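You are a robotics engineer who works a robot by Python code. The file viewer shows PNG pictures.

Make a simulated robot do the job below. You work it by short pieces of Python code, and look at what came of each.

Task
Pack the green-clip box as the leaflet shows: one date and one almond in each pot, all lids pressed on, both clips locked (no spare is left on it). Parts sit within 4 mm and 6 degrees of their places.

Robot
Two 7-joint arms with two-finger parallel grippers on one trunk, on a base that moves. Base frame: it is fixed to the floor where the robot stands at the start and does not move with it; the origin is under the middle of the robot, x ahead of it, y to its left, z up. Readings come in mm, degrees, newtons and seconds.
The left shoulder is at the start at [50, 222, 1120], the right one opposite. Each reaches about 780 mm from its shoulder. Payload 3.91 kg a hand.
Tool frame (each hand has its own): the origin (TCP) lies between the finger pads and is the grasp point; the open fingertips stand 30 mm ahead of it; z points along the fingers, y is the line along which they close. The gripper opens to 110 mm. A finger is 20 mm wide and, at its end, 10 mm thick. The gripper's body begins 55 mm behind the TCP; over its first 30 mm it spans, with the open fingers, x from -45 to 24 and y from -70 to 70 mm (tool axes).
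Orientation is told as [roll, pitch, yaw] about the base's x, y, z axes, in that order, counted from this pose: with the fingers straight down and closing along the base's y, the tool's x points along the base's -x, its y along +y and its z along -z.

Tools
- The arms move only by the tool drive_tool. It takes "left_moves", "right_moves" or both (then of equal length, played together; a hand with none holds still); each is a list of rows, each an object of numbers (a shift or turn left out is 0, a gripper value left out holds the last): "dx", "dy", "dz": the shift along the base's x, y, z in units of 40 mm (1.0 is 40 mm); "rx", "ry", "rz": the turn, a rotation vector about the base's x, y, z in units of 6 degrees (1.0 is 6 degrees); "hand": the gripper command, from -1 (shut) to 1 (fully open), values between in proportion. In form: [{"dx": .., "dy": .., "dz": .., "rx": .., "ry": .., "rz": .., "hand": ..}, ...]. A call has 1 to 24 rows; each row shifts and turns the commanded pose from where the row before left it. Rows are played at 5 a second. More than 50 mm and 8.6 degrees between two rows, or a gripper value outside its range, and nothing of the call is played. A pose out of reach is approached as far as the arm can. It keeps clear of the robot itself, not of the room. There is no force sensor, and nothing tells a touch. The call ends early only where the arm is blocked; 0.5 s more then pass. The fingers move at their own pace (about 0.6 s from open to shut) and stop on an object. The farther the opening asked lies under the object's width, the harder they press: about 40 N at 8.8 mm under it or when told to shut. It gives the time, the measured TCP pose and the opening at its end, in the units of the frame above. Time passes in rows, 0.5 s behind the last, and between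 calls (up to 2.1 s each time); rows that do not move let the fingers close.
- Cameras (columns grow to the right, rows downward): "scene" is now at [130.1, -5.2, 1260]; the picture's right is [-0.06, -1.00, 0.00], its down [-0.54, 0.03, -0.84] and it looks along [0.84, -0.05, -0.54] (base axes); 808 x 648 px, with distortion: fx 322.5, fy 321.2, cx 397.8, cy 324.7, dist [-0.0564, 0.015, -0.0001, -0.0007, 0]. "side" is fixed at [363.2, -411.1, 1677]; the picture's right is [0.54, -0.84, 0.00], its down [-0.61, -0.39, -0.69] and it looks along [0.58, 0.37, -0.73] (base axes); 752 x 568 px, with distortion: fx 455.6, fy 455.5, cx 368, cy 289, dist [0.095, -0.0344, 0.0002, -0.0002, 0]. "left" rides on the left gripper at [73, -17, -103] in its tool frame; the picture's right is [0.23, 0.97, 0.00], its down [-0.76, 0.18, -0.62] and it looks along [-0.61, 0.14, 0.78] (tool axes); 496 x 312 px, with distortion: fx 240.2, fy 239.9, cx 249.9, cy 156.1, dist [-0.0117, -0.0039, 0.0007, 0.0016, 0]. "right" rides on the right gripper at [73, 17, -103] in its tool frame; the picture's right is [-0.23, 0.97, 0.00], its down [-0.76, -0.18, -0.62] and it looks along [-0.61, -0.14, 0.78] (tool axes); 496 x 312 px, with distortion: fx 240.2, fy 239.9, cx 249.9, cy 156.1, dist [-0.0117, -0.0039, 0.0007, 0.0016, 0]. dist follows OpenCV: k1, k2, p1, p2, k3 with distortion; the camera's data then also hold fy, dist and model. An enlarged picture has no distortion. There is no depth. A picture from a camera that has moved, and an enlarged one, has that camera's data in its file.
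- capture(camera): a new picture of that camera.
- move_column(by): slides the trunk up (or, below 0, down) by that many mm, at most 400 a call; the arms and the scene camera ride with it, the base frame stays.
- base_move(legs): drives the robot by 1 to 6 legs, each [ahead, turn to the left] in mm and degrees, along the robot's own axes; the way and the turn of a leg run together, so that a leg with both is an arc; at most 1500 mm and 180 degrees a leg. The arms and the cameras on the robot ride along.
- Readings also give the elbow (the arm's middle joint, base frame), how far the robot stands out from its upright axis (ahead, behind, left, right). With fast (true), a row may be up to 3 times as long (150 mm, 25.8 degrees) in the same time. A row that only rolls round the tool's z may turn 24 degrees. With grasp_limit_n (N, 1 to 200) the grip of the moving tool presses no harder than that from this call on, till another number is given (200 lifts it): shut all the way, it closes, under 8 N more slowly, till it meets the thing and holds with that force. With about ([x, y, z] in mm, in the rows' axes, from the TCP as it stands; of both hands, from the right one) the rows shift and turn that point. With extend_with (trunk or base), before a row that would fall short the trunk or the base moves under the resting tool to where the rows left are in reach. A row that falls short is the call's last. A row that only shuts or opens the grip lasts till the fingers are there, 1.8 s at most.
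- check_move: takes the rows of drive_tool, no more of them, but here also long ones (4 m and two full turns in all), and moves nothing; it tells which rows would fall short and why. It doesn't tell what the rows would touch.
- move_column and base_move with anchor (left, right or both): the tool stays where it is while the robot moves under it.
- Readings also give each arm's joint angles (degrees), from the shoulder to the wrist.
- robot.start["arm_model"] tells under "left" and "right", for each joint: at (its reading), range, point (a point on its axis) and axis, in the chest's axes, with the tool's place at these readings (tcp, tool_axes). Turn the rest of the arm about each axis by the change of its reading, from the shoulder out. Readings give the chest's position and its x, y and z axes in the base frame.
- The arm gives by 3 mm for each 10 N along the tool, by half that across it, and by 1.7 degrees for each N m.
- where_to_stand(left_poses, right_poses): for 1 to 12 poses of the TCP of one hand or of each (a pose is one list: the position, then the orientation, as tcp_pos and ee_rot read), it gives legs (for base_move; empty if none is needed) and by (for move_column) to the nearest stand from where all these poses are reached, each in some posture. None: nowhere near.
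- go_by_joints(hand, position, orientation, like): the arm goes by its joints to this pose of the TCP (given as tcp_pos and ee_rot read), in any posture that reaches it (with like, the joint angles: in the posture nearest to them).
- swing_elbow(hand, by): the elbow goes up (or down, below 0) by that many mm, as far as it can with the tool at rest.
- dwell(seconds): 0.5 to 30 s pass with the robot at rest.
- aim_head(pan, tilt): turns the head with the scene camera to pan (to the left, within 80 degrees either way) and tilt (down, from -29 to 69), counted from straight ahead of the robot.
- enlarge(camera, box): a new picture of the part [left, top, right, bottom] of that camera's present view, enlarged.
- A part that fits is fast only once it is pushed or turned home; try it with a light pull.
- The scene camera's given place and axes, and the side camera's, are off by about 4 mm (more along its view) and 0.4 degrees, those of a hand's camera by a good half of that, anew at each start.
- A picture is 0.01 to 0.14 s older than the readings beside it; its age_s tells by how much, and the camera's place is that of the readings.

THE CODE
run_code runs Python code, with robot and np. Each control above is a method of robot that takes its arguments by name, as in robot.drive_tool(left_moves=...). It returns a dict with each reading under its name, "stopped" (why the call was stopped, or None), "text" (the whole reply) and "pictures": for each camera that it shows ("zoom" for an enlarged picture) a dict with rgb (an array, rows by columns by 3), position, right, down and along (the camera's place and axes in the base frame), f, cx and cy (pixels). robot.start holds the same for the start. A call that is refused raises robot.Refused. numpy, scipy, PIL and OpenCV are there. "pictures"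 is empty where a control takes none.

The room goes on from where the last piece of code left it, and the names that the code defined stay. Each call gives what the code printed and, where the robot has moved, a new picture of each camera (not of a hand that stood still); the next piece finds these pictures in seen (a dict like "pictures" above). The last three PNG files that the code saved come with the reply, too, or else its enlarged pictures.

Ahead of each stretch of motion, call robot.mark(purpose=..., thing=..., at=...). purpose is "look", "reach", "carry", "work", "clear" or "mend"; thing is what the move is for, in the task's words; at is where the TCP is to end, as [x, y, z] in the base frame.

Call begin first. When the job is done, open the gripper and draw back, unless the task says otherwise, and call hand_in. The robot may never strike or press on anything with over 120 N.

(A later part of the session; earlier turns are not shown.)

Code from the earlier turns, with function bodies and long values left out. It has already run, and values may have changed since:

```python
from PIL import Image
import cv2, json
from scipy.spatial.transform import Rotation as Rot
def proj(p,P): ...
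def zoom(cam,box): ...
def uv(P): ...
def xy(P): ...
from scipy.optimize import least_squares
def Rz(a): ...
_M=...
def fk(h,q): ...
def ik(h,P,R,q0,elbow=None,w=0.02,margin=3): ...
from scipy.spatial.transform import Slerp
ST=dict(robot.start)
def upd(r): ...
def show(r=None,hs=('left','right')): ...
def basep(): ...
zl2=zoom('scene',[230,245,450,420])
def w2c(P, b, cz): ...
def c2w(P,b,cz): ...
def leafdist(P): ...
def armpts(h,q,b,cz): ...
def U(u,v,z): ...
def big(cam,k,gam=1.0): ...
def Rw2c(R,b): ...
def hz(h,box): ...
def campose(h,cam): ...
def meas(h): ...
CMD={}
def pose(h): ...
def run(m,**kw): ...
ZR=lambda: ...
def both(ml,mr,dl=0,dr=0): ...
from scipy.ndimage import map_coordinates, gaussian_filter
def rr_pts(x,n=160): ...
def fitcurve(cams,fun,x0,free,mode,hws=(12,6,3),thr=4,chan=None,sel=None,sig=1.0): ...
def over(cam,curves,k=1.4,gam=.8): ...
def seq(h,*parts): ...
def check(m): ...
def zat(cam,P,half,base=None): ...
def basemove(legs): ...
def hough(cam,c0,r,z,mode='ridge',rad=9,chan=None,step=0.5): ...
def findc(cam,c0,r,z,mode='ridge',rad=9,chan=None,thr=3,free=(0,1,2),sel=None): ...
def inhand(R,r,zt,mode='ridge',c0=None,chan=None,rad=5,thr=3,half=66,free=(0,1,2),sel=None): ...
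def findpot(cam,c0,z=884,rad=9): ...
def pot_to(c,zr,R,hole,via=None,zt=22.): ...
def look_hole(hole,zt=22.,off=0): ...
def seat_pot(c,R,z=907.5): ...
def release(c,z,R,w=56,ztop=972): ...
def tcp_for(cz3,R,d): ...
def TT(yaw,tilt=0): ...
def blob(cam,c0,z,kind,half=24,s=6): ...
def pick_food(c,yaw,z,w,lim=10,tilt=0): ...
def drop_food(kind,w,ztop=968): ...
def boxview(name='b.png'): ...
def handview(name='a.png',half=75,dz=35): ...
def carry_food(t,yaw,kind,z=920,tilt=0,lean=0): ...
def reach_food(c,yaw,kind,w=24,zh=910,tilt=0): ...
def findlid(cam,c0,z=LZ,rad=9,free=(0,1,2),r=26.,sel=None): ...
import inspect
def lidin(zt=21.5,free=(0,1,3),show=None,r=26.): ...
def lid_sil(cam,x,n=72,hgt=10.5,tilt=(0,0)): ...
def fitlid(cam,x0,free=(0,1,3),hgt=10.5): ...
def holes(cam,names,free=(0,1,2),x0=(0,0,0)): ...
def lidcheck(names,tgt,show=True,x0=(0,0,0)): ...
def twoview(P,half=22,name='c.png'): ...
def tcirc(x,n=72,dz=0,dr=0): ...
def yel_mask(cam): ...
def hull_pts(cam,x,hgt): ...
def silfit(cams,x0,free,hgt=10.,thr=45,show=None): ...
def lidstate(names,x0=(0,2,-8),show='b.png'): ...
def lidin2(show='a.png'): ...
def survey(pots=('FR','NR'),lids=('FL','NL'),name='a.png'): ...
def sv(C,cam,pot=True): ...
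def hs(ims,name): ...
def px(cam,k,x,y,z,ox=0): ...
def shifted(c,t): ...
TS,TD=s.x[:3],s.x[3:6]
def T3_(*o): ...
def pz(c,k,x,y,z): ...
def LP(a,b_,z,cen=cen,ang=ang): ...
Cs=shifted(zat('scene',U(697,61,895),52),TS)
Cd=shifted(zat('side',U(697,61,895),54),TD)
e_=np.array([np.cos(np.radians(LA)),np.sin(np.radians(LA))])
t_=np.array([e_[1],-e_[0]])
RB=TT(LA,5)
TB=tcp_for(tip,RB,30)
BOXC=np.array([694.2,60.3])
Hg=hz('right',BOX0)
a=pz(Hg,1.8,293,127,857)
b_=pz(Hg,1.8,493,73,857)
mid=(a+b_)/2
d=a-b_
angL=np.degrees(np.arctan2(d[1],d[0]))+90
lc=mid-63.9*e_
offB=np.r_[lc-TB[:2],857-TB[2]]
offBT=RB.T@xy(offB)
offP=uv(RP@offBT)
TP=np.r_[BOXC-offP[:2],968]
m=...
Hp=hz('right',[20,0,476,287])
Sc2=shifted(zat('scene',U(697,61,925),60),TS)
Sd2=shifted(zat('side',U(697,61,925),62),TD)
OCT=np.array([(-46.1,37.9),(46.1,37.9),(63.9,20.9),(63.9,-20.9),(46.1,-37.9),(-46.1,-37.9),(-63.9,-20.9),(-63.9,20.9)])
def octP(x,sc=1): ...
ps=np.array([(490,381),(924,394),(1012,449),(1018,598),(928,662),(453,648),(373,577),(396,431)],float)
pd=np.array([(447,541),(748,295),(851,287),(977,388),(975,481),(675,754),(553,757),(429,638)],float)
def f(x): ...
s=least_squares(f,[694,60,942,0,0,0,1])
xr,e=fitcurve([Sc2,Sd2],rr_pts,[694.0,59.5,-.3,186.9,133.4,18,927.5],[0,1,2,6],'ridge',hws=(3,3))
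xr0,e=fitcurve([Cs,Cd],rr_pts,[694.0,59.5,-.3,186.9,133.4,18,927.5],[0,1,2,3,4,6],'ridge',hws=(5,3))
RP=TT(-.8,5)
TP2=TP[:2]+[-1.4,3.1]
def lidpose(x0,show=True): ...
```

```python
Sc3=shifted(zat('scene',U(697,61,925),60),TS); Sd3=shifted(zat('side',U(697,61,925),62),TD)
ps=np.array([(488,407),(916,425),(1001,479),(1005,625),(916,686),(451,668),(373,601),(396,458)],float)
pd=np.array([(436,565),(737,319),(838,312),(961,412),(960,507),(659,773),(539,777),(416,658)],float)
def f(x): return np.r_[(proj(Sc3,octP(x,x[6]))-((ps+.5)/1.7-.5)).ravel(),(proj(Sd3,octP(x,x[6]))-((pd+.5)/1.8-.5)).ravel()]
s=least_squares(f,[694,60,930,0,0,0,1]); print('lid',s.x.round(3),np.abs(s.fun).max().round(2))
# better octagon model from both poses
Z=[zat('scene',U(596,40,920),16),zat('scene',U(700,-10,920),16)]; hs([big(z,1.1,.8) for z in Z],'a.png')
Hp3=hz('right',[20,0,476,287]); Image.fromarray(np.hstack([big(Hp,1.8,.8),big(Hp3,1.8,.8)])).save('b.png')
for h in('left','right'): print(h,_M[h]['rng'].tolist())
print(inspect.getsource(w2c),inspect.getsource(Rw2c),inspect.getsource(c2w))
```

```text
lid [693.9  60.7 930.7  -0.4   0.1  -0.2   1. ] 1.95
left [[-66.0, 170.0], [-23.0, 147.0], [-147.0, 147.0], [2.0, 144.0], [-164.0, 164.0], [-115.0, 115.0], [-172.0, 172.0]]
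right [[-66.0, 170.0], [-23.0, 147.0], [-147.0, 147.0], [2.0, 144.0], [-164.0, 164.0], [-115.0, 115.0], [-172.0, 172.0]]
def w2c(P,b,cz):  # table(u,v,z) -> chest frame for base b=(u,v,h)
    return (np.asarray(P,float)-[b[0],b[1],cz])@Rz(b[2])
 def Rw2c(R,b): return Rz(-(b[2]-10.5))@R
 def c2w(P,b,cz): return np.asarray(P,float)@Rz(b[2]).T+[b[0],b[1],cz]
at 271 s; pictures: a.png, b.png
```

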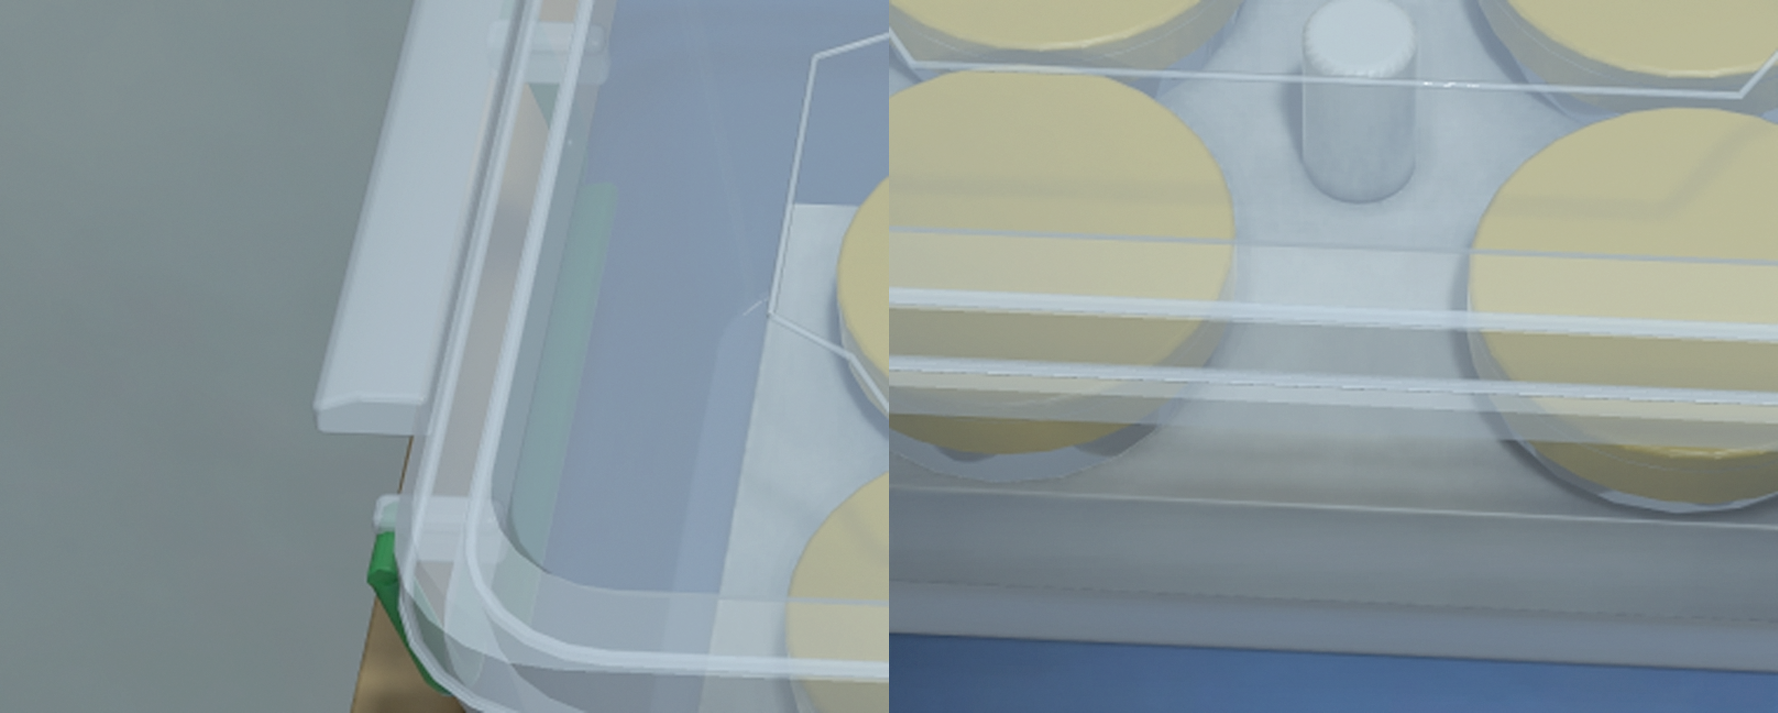

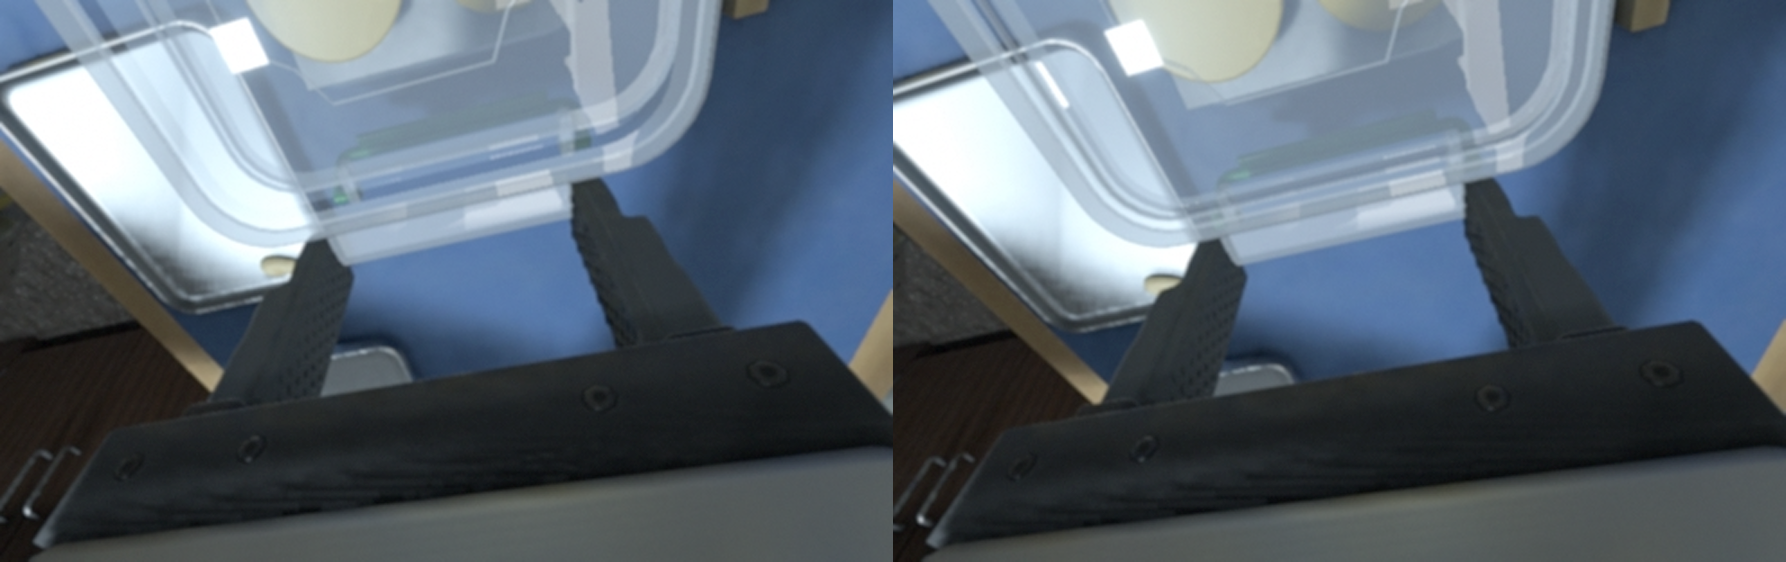

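```python
def tipT(tip,R): return tcp_for(np.array(tip,float),R,30)
def follow(h,poses,b,cz,q0,n=6):
    q=np.array(q0,float); out=[]
    p,R,_=fk(h,q); P0=c2w(p,b,cz); R0=Rz(b[2]-10.5)@R
    for name,P,R1 in poses:
        sl=Slerp([0,1],Rot.from_matrix([R0,R1])); worst=0
        for t in np.linspace(0,1,n+1)[1:]:
            q,e=ik(h,w2c(P0+(P-P0)*t,b,cz),Rw2c(sl(t).as_matrix(),b),q); worst=max(worst,e)
        W,A=armpts(h,q,b,cz); print(f'  {h} {name:10s} q',q.round(0),'err',round(worst,1),'reach',np.linalg.norm(W[5]-W[1]).round(0),'elb',W[3].round(0),'leaf',leafdist(A).min().round(0))
        P0,R0=P,R1; out.append(q.copy())
    return out
cz=ST['chest position'][2]
for hd in(92,98):
    b=basep().copy(); b[2]=hd; print('heading',hd)
    Rh=TT(60,18)
    follow('right',[('now',uv(pose('right')[0])+[0,0,15],RP),('clip0',tipT((793,60,886),TT(0,-62)),TT(0,-62)),('clip1',tipT((797,60,934),TT(0,-45)),TT(0,-45)),('hold',tipT((694,60,930),TT(110,18)),TT(110,18))],b,cz,ST['right_joint angles'])
    follow('left',[('hold',tipT((694,60,930),Rh),Rh),('clipA0',tipT((595,60,886),TT(0,62)),TT(0,62)),('clipA1',tipT((591,60,934),TT(0,45)),TT(0,45))],b,cz,ST['left_joint angles'])
    follow('left',[('hold',tipT((694,60,930),TT(90,18)),TT(90,18)),('clipB0',tipT((595,60,886),TT(180,-62)),TT(180,-62)),('clipB1',tipT((591,60,934),TT(180,-45)),TT(180,-45))],b,cz,ST['left_joint angles'])
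```

```text
heading 92
  right now        q [  81.   14.  -91.   65. -100.   87.  -35.] err 0.0 reach 515.0 elb [1006. -121. 1195.] leaf 237.0
  right clip0      q [ 47.  28. -57.  55. -61.  64. -91.] err 0.0 reach 537.0 elb [1081. -202. 1066.] leaf 106.0
  right clip1      q [ 59.  34. -67.  72. -76.  63. -65.] err 0.0 reach 497.0 elb [1106. -183. 1116.] leaf 138.0
  right hold       q [  79.    8.  -94.   75. -114.   70. -127.] err 0.0 reach 489.0 elb [ 977. -121. 1185.] leaf 252.0
  left hold       q [ 61.  19. -68.  84.  53. -82.  25.] err 0.0 reach 463.0 elb [ 434. -176. 1110.] leaf 463.0
  left clipA0     q [  48.   24.  -41.   41.  109.  -82. -100.] err 0.0 reach 563.0 elb [ 403. -218. 1068.] leaf 714.0
  left clipA1     q [ 52.  32. -48.  64.  97. -79. -77.] err 0.0 reach 519.0 elb [ 367. -220. 1094.] leaf 680.0
  left hold       q [ 60.  14. -68.  83.  44. -90.  57.] err 0.0 reach 466.0 elb [ 459. -172. 1104.] leaf 431.0
  left clipB0     q [ 44.  20. -24.  41.  93. -88.  81.] err 0.0 reach 563.0 elb [ 422. -221. 1053.] leaf 709.0
  left clipB1     q [ 46.  25. -30.  64.  83. -88. 103.] err 0.0 reach 519.0 elb [ 395. -225. 1065.] leaf 680.0
heading 98
  right now        q [  80.   24.  -91.   74. -100.   87.  -30.] err 0.0 reach 491.0 elb [1021. -102. 1196.] leaf 219.0
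  right clip0      q [ 43.  38. -57.  64. -57.  59. -91.] err 0.0 reach 517.0 elb [1101. -192. 1072.] leaf 100.0
  right clip1      q [ 57.  44. -67.  80. -73.  59. -63.] err 0.0 reach 476.0 elb [1122. -171. 1124.] leaf 133.0
  right hold       q [  79.   17.  -94.   83. -115.   71. -122.] err 0.0 reach 467.0 elb [ 986.  -99. 1185.] leaf 232.0
  left hold       q [ 63.  10. -69.  76.  54. -80.  21.] err 0.0 reach 486.0 elb [ 447. -192. 1114.] leaf 463.0
  left clipA0     q [  57.   12.  -43.   21.  106.  -86. -108.] err 0.0 reach 583.0 elb [ 437. -207. 1093.] leaf 703.0
  left clipA1     q [ 57.  22. -50.  54.  95. -81. -81.] err 0.0 reach 541.0 elb [ 387. -225. 1101.] leaf 680.0
  left hold       q [ 62.   5. -70.  75.  44. -87.  54.] err 0.0 reach 489.0 elb [ 471. -189. 1110.] leaf 431.0
  left clipB0     q [ 55.   9. -26.  21.  89. -89.  72.] err 0.0 reach 583.0 elb [ 445. -208. 1088.] leaf 699.0
  left clipB1     q [ 52.  16. -33.  54.  80. -89.  99.] err 0.0 reach 541.0 elb [ 413. -228. 1077.] leaf 680.0
at 271 s; pictures: none, as the robot has not moved
```

```python
import os,glob
print(os.getcwd()); fs=sorted(glob.glob('*.png'),key=os.path.getmtime); print(len(fs),fs[:60])
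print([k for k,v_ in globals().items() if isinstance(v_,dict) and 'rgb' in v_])
```

```text
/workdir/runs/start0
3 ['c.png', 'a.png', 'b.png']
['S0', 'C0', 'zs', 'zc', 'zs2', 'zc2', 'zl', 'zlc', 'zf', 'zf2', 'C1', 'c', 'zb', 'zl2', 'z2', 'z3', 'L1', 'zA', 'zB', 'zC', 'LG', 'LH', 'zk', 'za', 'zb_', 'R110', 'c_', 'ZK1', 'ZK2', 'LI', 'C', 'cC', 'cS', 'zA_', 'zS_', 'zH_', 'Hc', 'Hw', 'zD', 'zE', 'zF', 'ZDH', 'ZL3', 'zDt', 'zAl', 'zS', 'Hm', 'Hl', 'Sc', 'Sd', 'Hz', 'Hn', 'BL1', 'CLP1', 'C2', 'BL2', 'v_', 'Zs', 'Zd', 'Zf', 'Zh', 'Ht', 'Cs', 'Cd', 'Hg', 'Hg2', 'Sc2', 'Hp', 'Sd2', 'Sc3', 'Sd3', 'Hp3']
at 271 s; pictures: none, as the robot has not moved
```

```python
nm=['zs','zc','zs2','zc2','zl','zlc','zf','zf2','zb','zl2','z2','z3','L1','zA','zB','zC','LG','LH','zk','za','zb_','R110','ZK1','ZK2','LI','cC','cS','zD','zE','zF']
th=[]
for n in nm:
    im=cv2.resize(np.asarray(globals()[n]['rgb']).astype(np.uint8),(260,200),interpolation=cv2.INTER_AREA); cv2.putText(im,n,(4,18),0,.6,(255,0,0),2); th.append(im)
Image.fromarray(np.vstack([np.hstack(th[i:i+6]) for i in range(0,30,6)])).save('a.png')
```

```text
at 271 s; pictures: a.png
```

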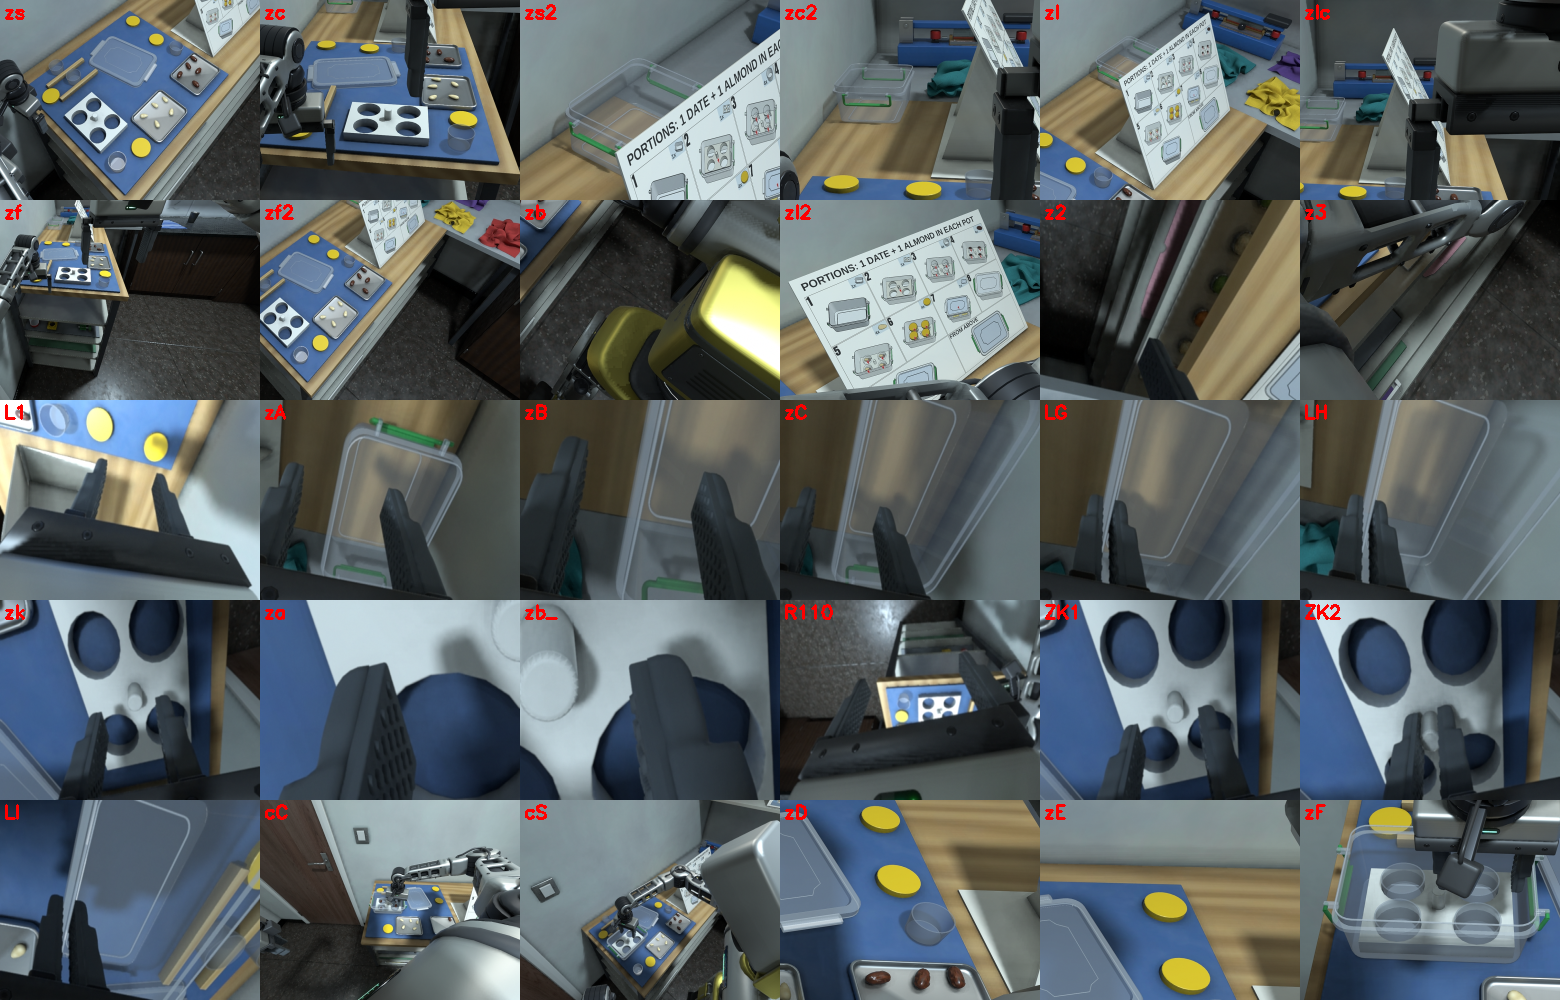

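```python
z=zoom('side',[480,258,532,300]); Image.fromarray(big(z,1.5,.9)).save('a.png')
im=np.asarray(zl2['rgb']).astype(np.uint8); Image.fromarray(cv2.resize(im[200:560,470:780],None,fx=3,fy=3,interpolation=cv2.INTER_CUBIC)).save('b.png')
```

```text
at 271 s; pictures: a.png, b.png
```

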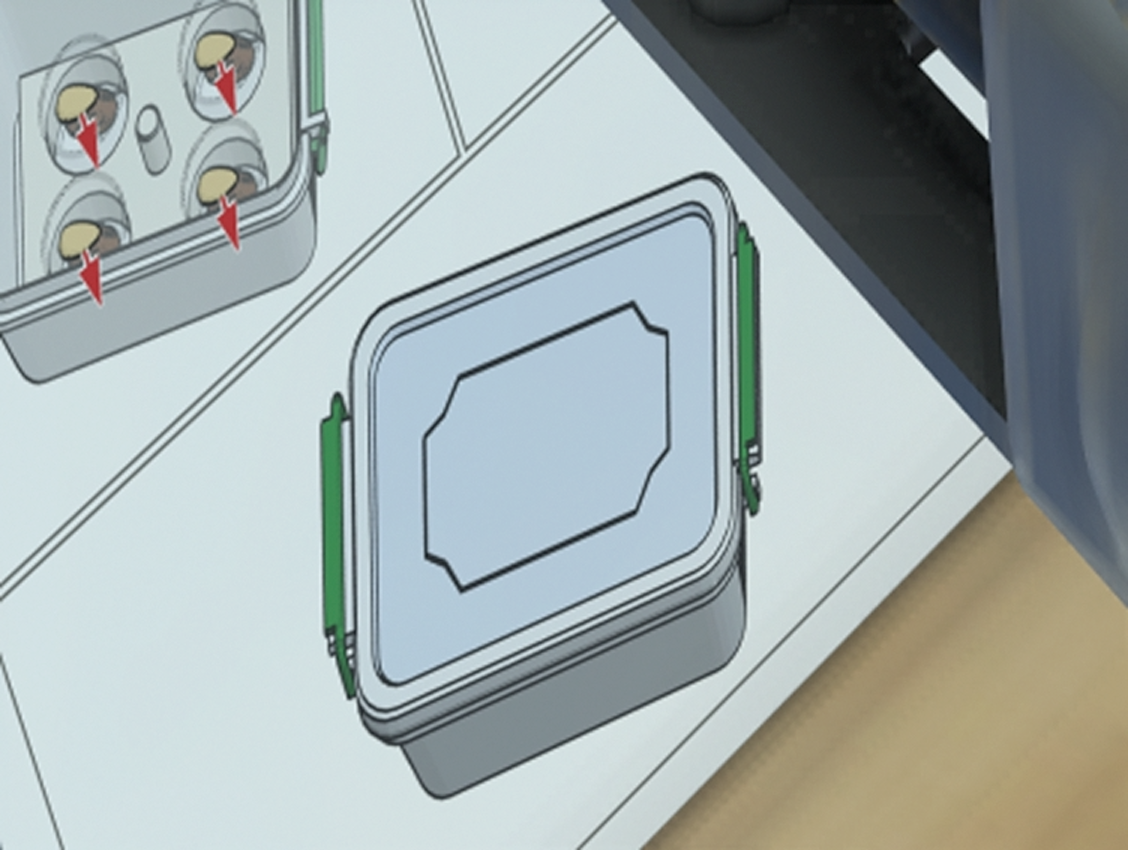

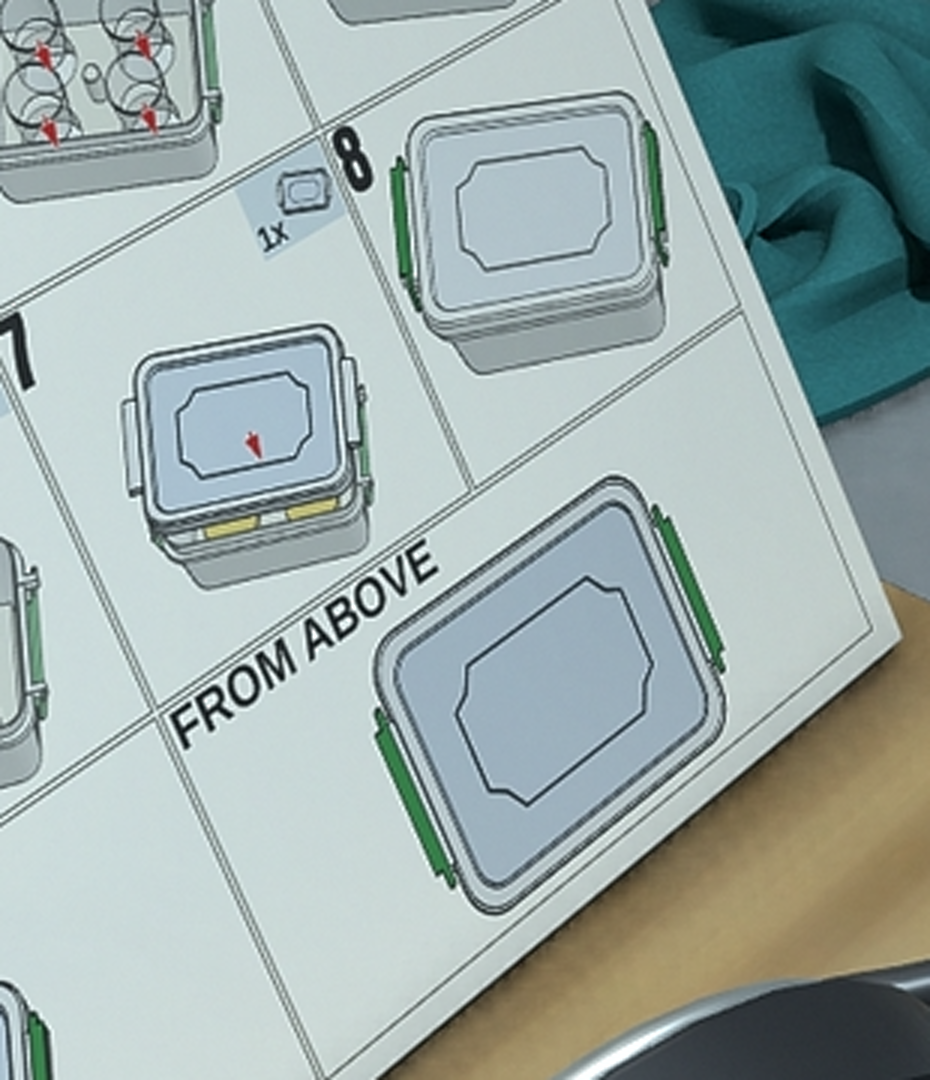

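```python
r=run(seq('right',[(U(*TP2,951.8),RP,None,2),dict(vend=2)]))
robot.mark(purpose='clear',thing='big lid',at=U(TP2[0]+22,TP2[1],985).tolist())
r=run(seq('right',('hand',90),[(U(TP2[0]+4,TP2[1],962),RP,108,20),(U(TP2[0]+22,TP2[1],985),TT(0,0),108,24)]))
x=lidpose([693.9,60.6,930,0,0,-.3],2)
```

```text
t 271.6 chest 1242.7 base [646.6, -598.4, 117.3]
  right cmd [803.2  62.2 951.8] dev [ 0.9 -2.8  0.8] [-0.  -0.1 -0.1] w 74.8 q [75.0, 73.0, -91.8, 106.5, -100.5, 80.7, -16.2] elb [1045.9  -42.9 1212.9]
t 273.1 chest 1242.7 base [646.6, -598.4, 117.3]
  right cmd [825.2  62.2 985. ] dev [-0.3 -1.7  0.6] [ 0.   0.1 -0.2] w 108.0 q [76.9, 81.2, -88.7, 110.4, -96.1, 79.7, -22.2] elb [1081.4  -64.7 1229.5]
lid [694.1  60.7 927.1  -0.4   0.8   0.1] (94, 106)
at 273 s; pictures: scene, right, side, b.png, c.png
```

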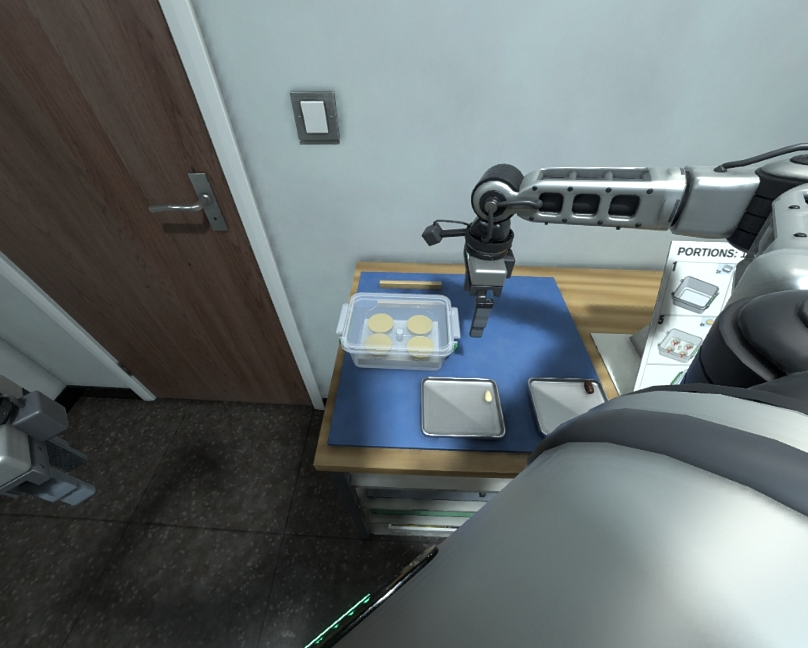

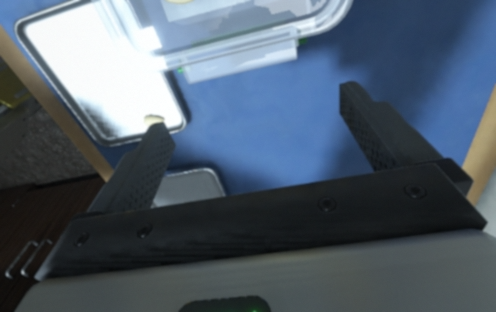

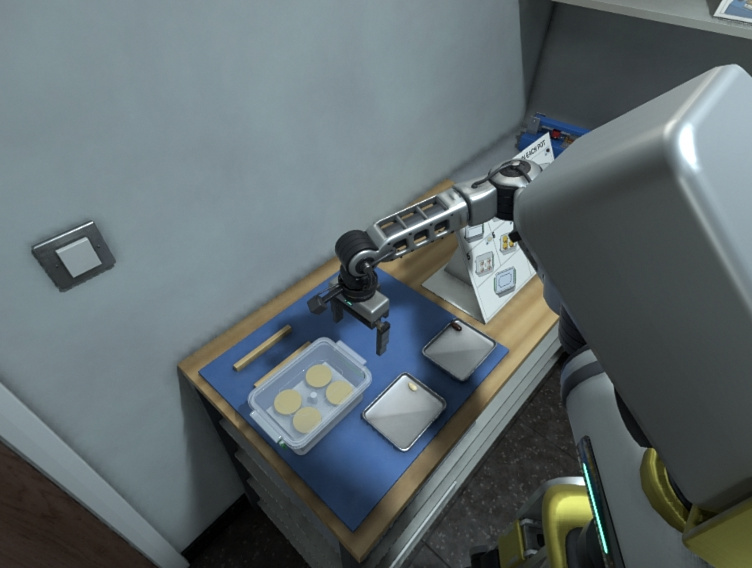

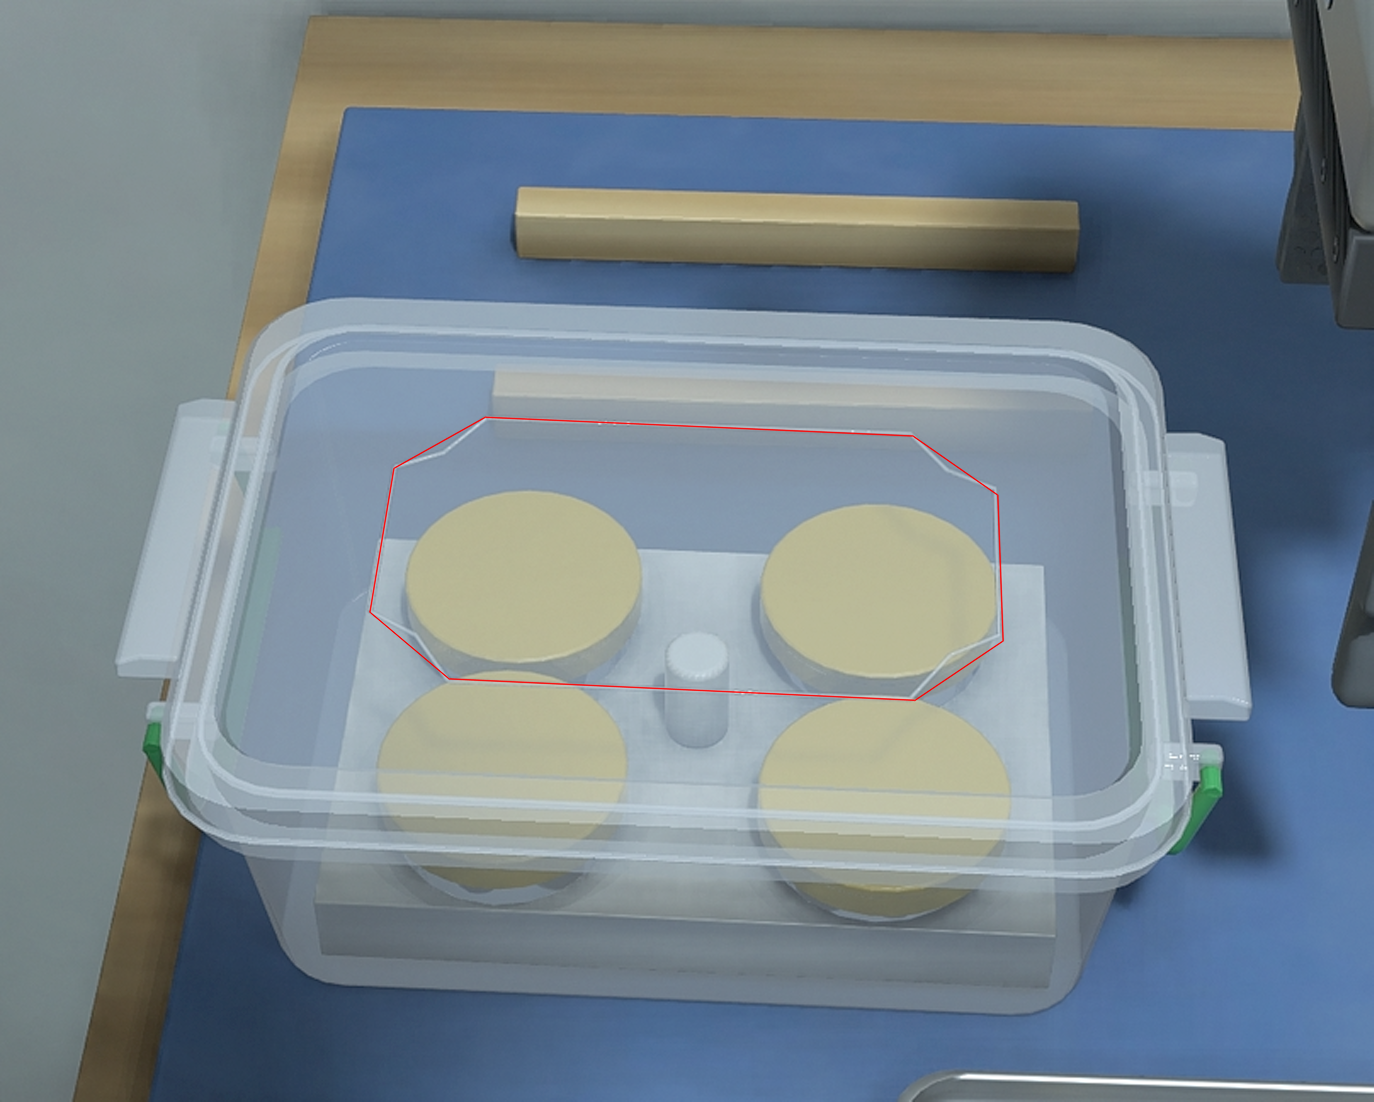

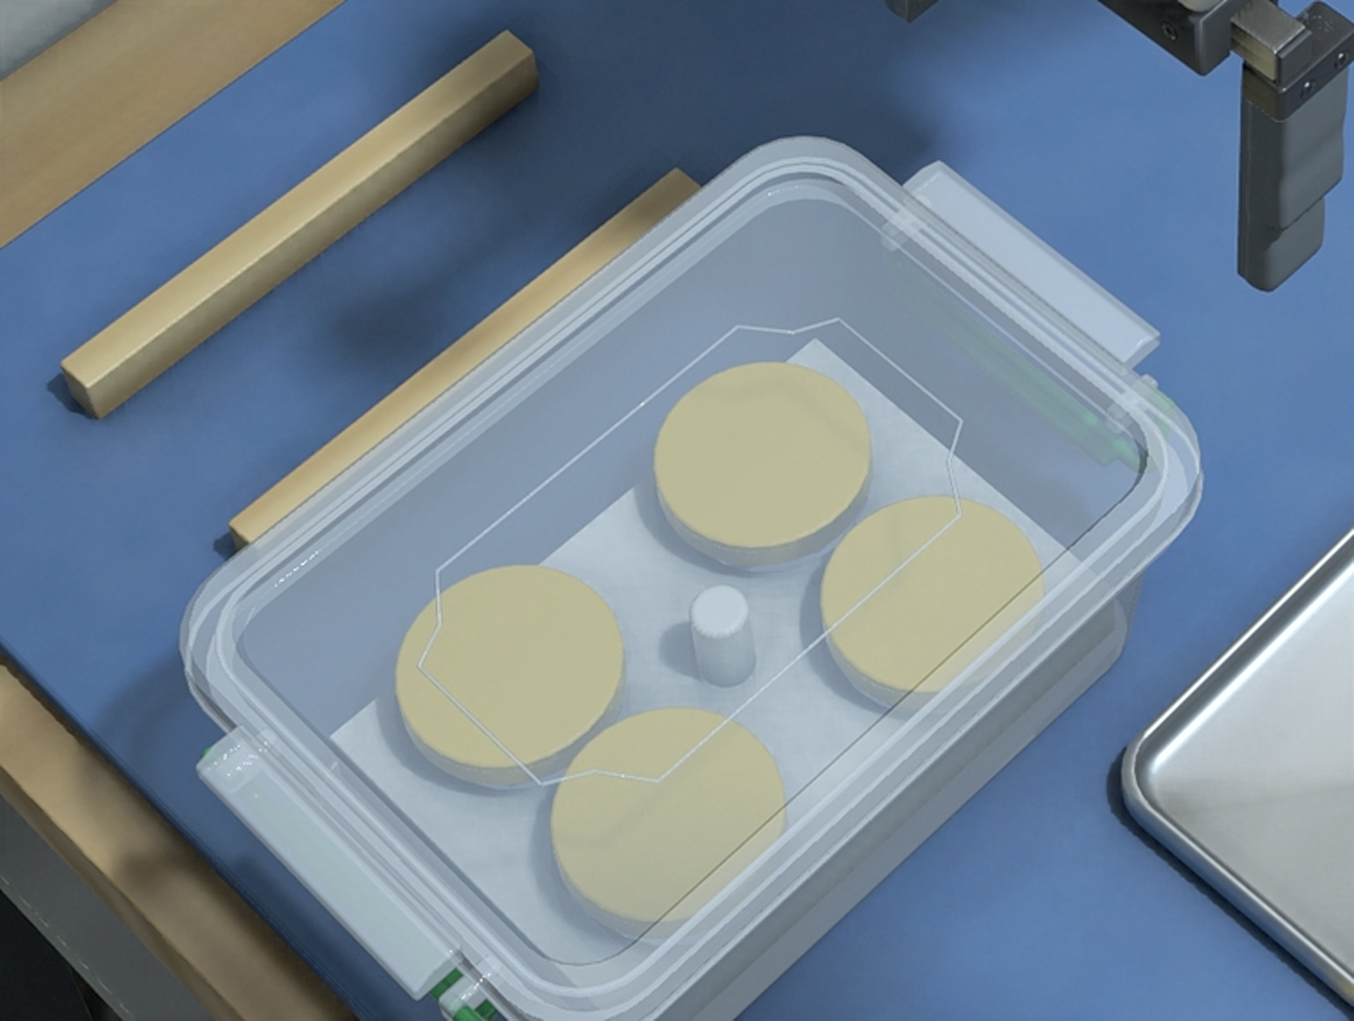

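```python
SdREF=shifted(zat('side',U(697,61,925),62),TD); ScREF=shifted(zat('scene',U(697,61,925),60),TS)
robot.mark(purpose='reach',thing='big lid',at=U(694,60,957).tolist())
b0=list(ST['robot x, y, heading']); r=upd(robot.base_move(legs=[[0,-36.8]],anchor='right')); b1=ST['robot x, y, heading']; print(r['stopped'],basep())
D=Rz(b1[2]-b0[2])
for h in('left','right'):
    P,R=(D@(CMD[h][0]-[b0[0],b0[1],0])+[b1[0],b1[1],0],D@CMD[h][1]) if h=='left' else pose(h)
    L=[(P,R),meas(h),campose(h,robot.capture(camera=h)['pictures'][h])]; print(h,[uv(l[0]) for l in L])
    CMD[h]=[np.mean([l[0] for l in L],0),Rot.from_matrix([l[1] for l in L]).mean().as_matrix()]
r=upd(robot.aim_head(pan=4,tilt=47)); show()
```

```text
None [ 741.2 -471.7   90.6]
left [array([ 547.4,  -73.7, 1019.5]), array([ 551.4,  -72. , 1022.1]), array([ 549.4,  -72.1, 1020.2])]
right [array([825.2,  62.2, 985. ]), array([828.4,  59.7, 985.3]), array([828.6,  61.5, 985.6])]
t 280.7 stopped None base [642.8, -598.9, 80.1] chest z 1240.9
  left [529.0, -171.3, 1022.0] uv [551.4 -72. ] [-0.1, 0.1, -1.6] w 36.2 q [66.3, 47.6, -66.8, 113.7, 77.6, -101.0, -20.0] elb [ 309.7 -225.3 1161.8]
  right [825.6, -92.4, 985.4] uv [828.6  59.6] [-0.1, 0.0, -11.1] w 108.0 q [82.2, 19.6, -89.7, 70.6, -96.1, 85.3, -37.4] elb [1045.3 -133.9 1201.2]
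at 281 s; pictures: scene, left, side, 767_zoom.png, 769_zoom.png
```

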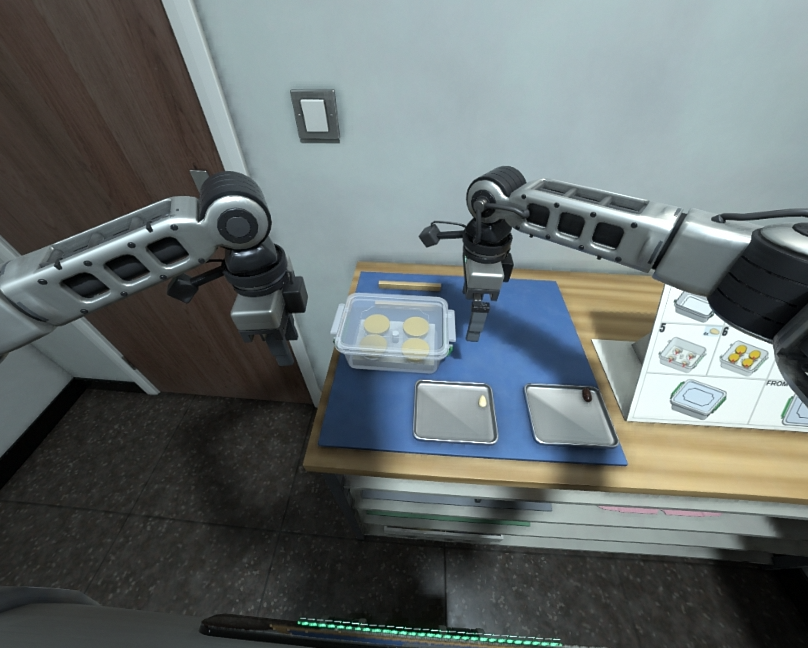

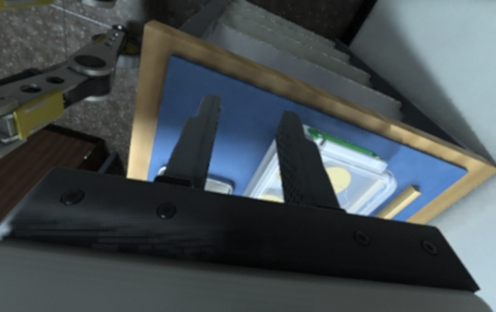

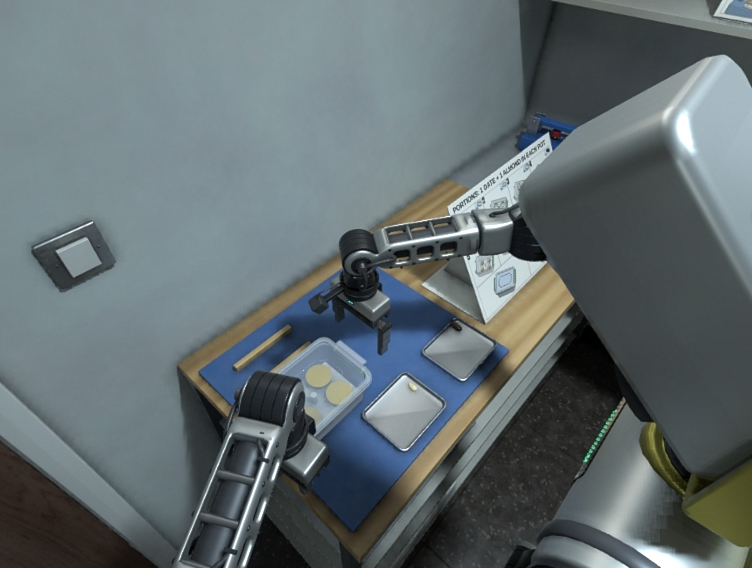

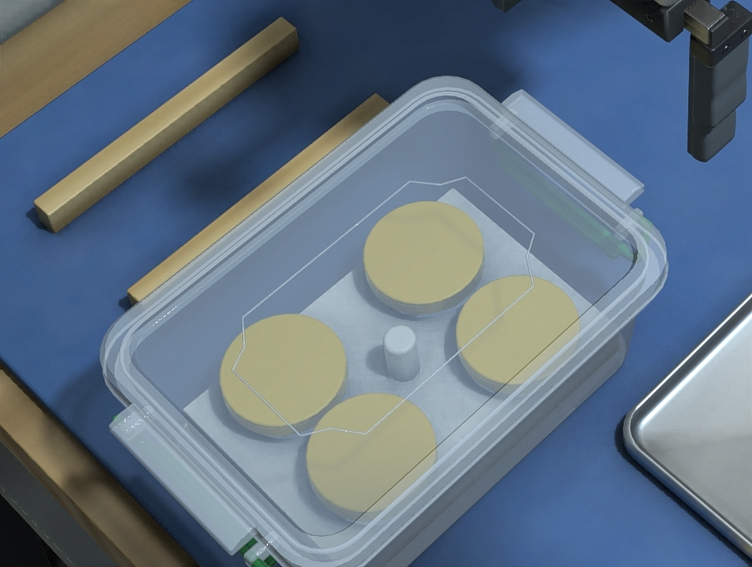

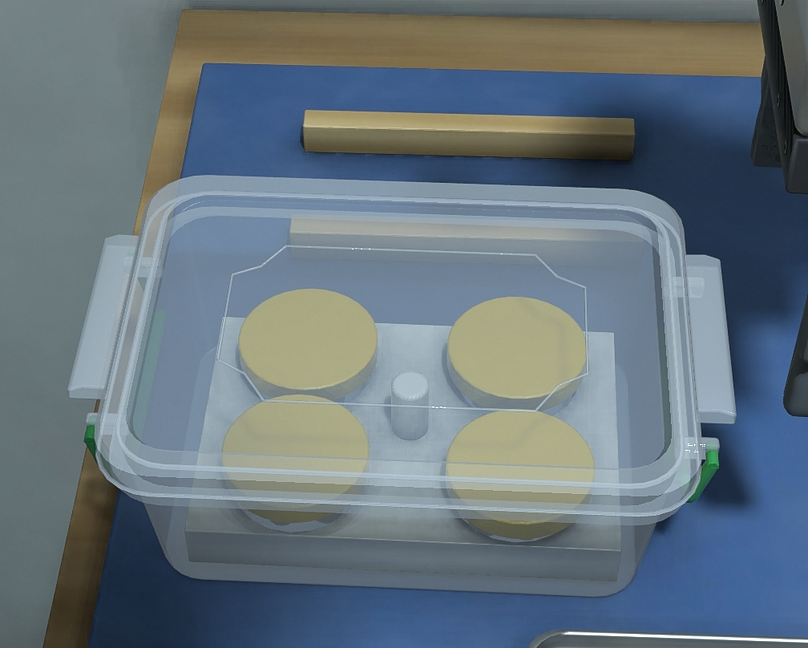

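```python
BY=-.4; PV={1:np.array([799.8,59.7,913.2]),-1:np.array([588.4,61.1,913.2])}
def clipR(sg,al): return TT(BY,-sg*al)
def clipT(sg,phi,al,rho=19.6,a=4.5,b=4.5,back=0,pv=None):
    pv=PV[sg] if pv is None else pv; er=sg*np.array([np.cos(np.radians(BY)),np.sin(np.radians(BY)),0]); ez=np.array([0,0,1.]); A=np.radians(al); F=np.radians(phi)
    d=-np.sin(A)*er-np.cos(A)*ez; n=-np.cos(A)*er+np.sin(A)*ez
    return pv+rho*(np.sin(F)*er-np.cos(F)*ez)+(a-30-back)*d-(10-b)*n
RC=clipR(1,60); Tpre=clipT(1,-12,60,back=22); print(Tpre,clipT(1,-12,60),clipT(1,180,60))
RH=TT(10,0)
robot.mark(purpose='reach',thing='big lid and right clip',at=U(694,60,957).tolist())
ml=seq('left',[(U(660,30,1012),RH,0),(U(694,60.5,995),RH,0),(U(694,60.5,970),RH,0,20)])
mr=seq('right',[(U(848,60,955),clipR(1,30),108),(U(*Tpre),RC,108),dict(wmax=7)])
m=both(ml,mr); print(len(ml['left_moves']),len(mr['right_moves'])); check(m)
```

```text
[839.6  59.4 913. ] [820.6  59.6 902. ] [824.6  59.5 940.8]
8 11
11 rows: every row is in reach
at 281 s; pictures: scene, side
```

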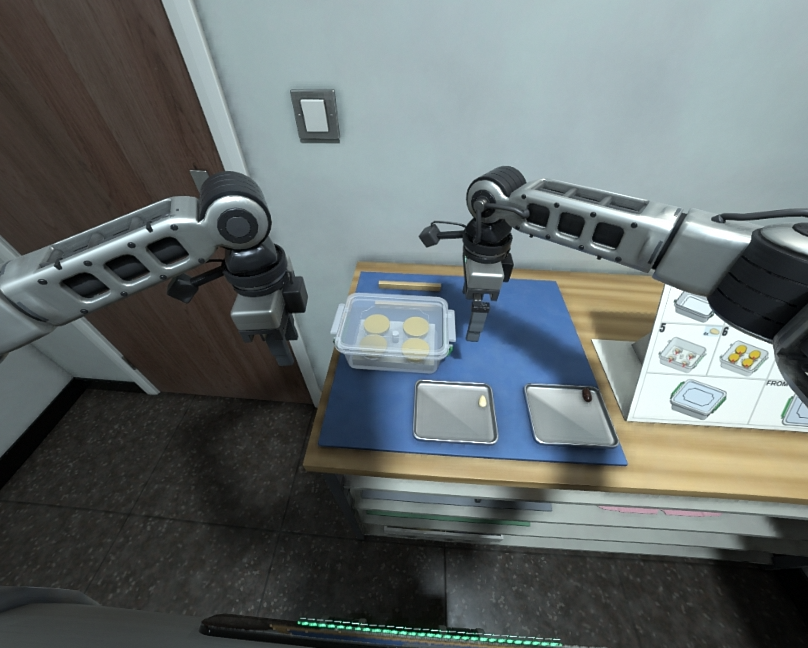

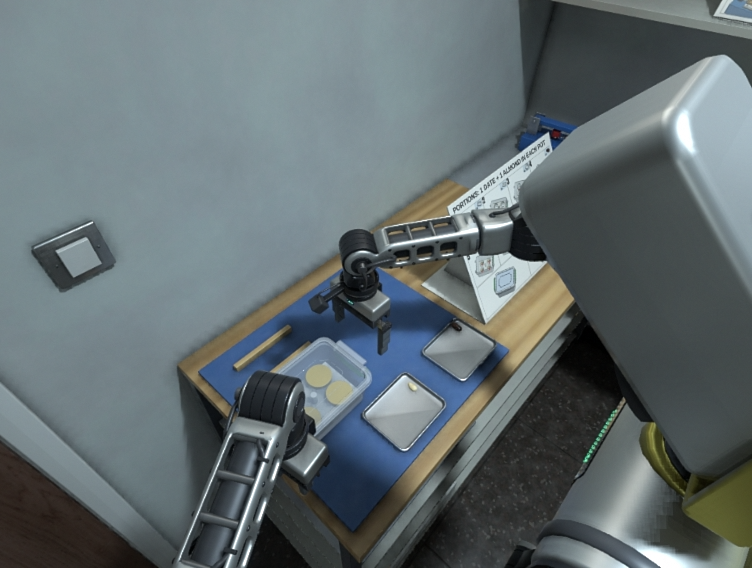

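```python
ScA=zat('scene',U(697,61,925),60); Image.fromarray(big(ScA,1.7,.8)).save('a.png')
ScAl=zat('scene',U(596,30,918),16); ScAr=zat('scene',U(798,30,918),16)
m=both(ml,mr,dl=3); r=run(m)
Hr=zat('right',U(797,60,905),85); Image.fromarray(big(Hr,2.7,.8)).save('b.png')
ScB=zat('scene',U(740,50,915),62); Image.fromarray(big(ScB,1.7,.8)).save('c.png')
```

```text
t 283.9 chest 1240.9 base [642.8, -598.9, 80.1]
  left cmd [694.   60.5 970. ] dev [-1.3  0.4 -0.5] [0.1 0.  0. ] w 0.0 q [71.4, 9.5, -73.1, 62.8, 67.4, -93.3, -30.8] elb [ 489.  -141.3 1150.9]
  right cmd [839.6  59.4 913. ] dev [ 1.5 -1.6  3.3] [-0.4 -0.1 -0.3] w 108.0 q [50.6, 31.2, -61.3, 59.4, -59.2, 63.3, -88.1] elb [1101.5 -205.2 1076.7]
at 284 s; pictures: scene, right, left, side, a.png, b.png, c.png
```

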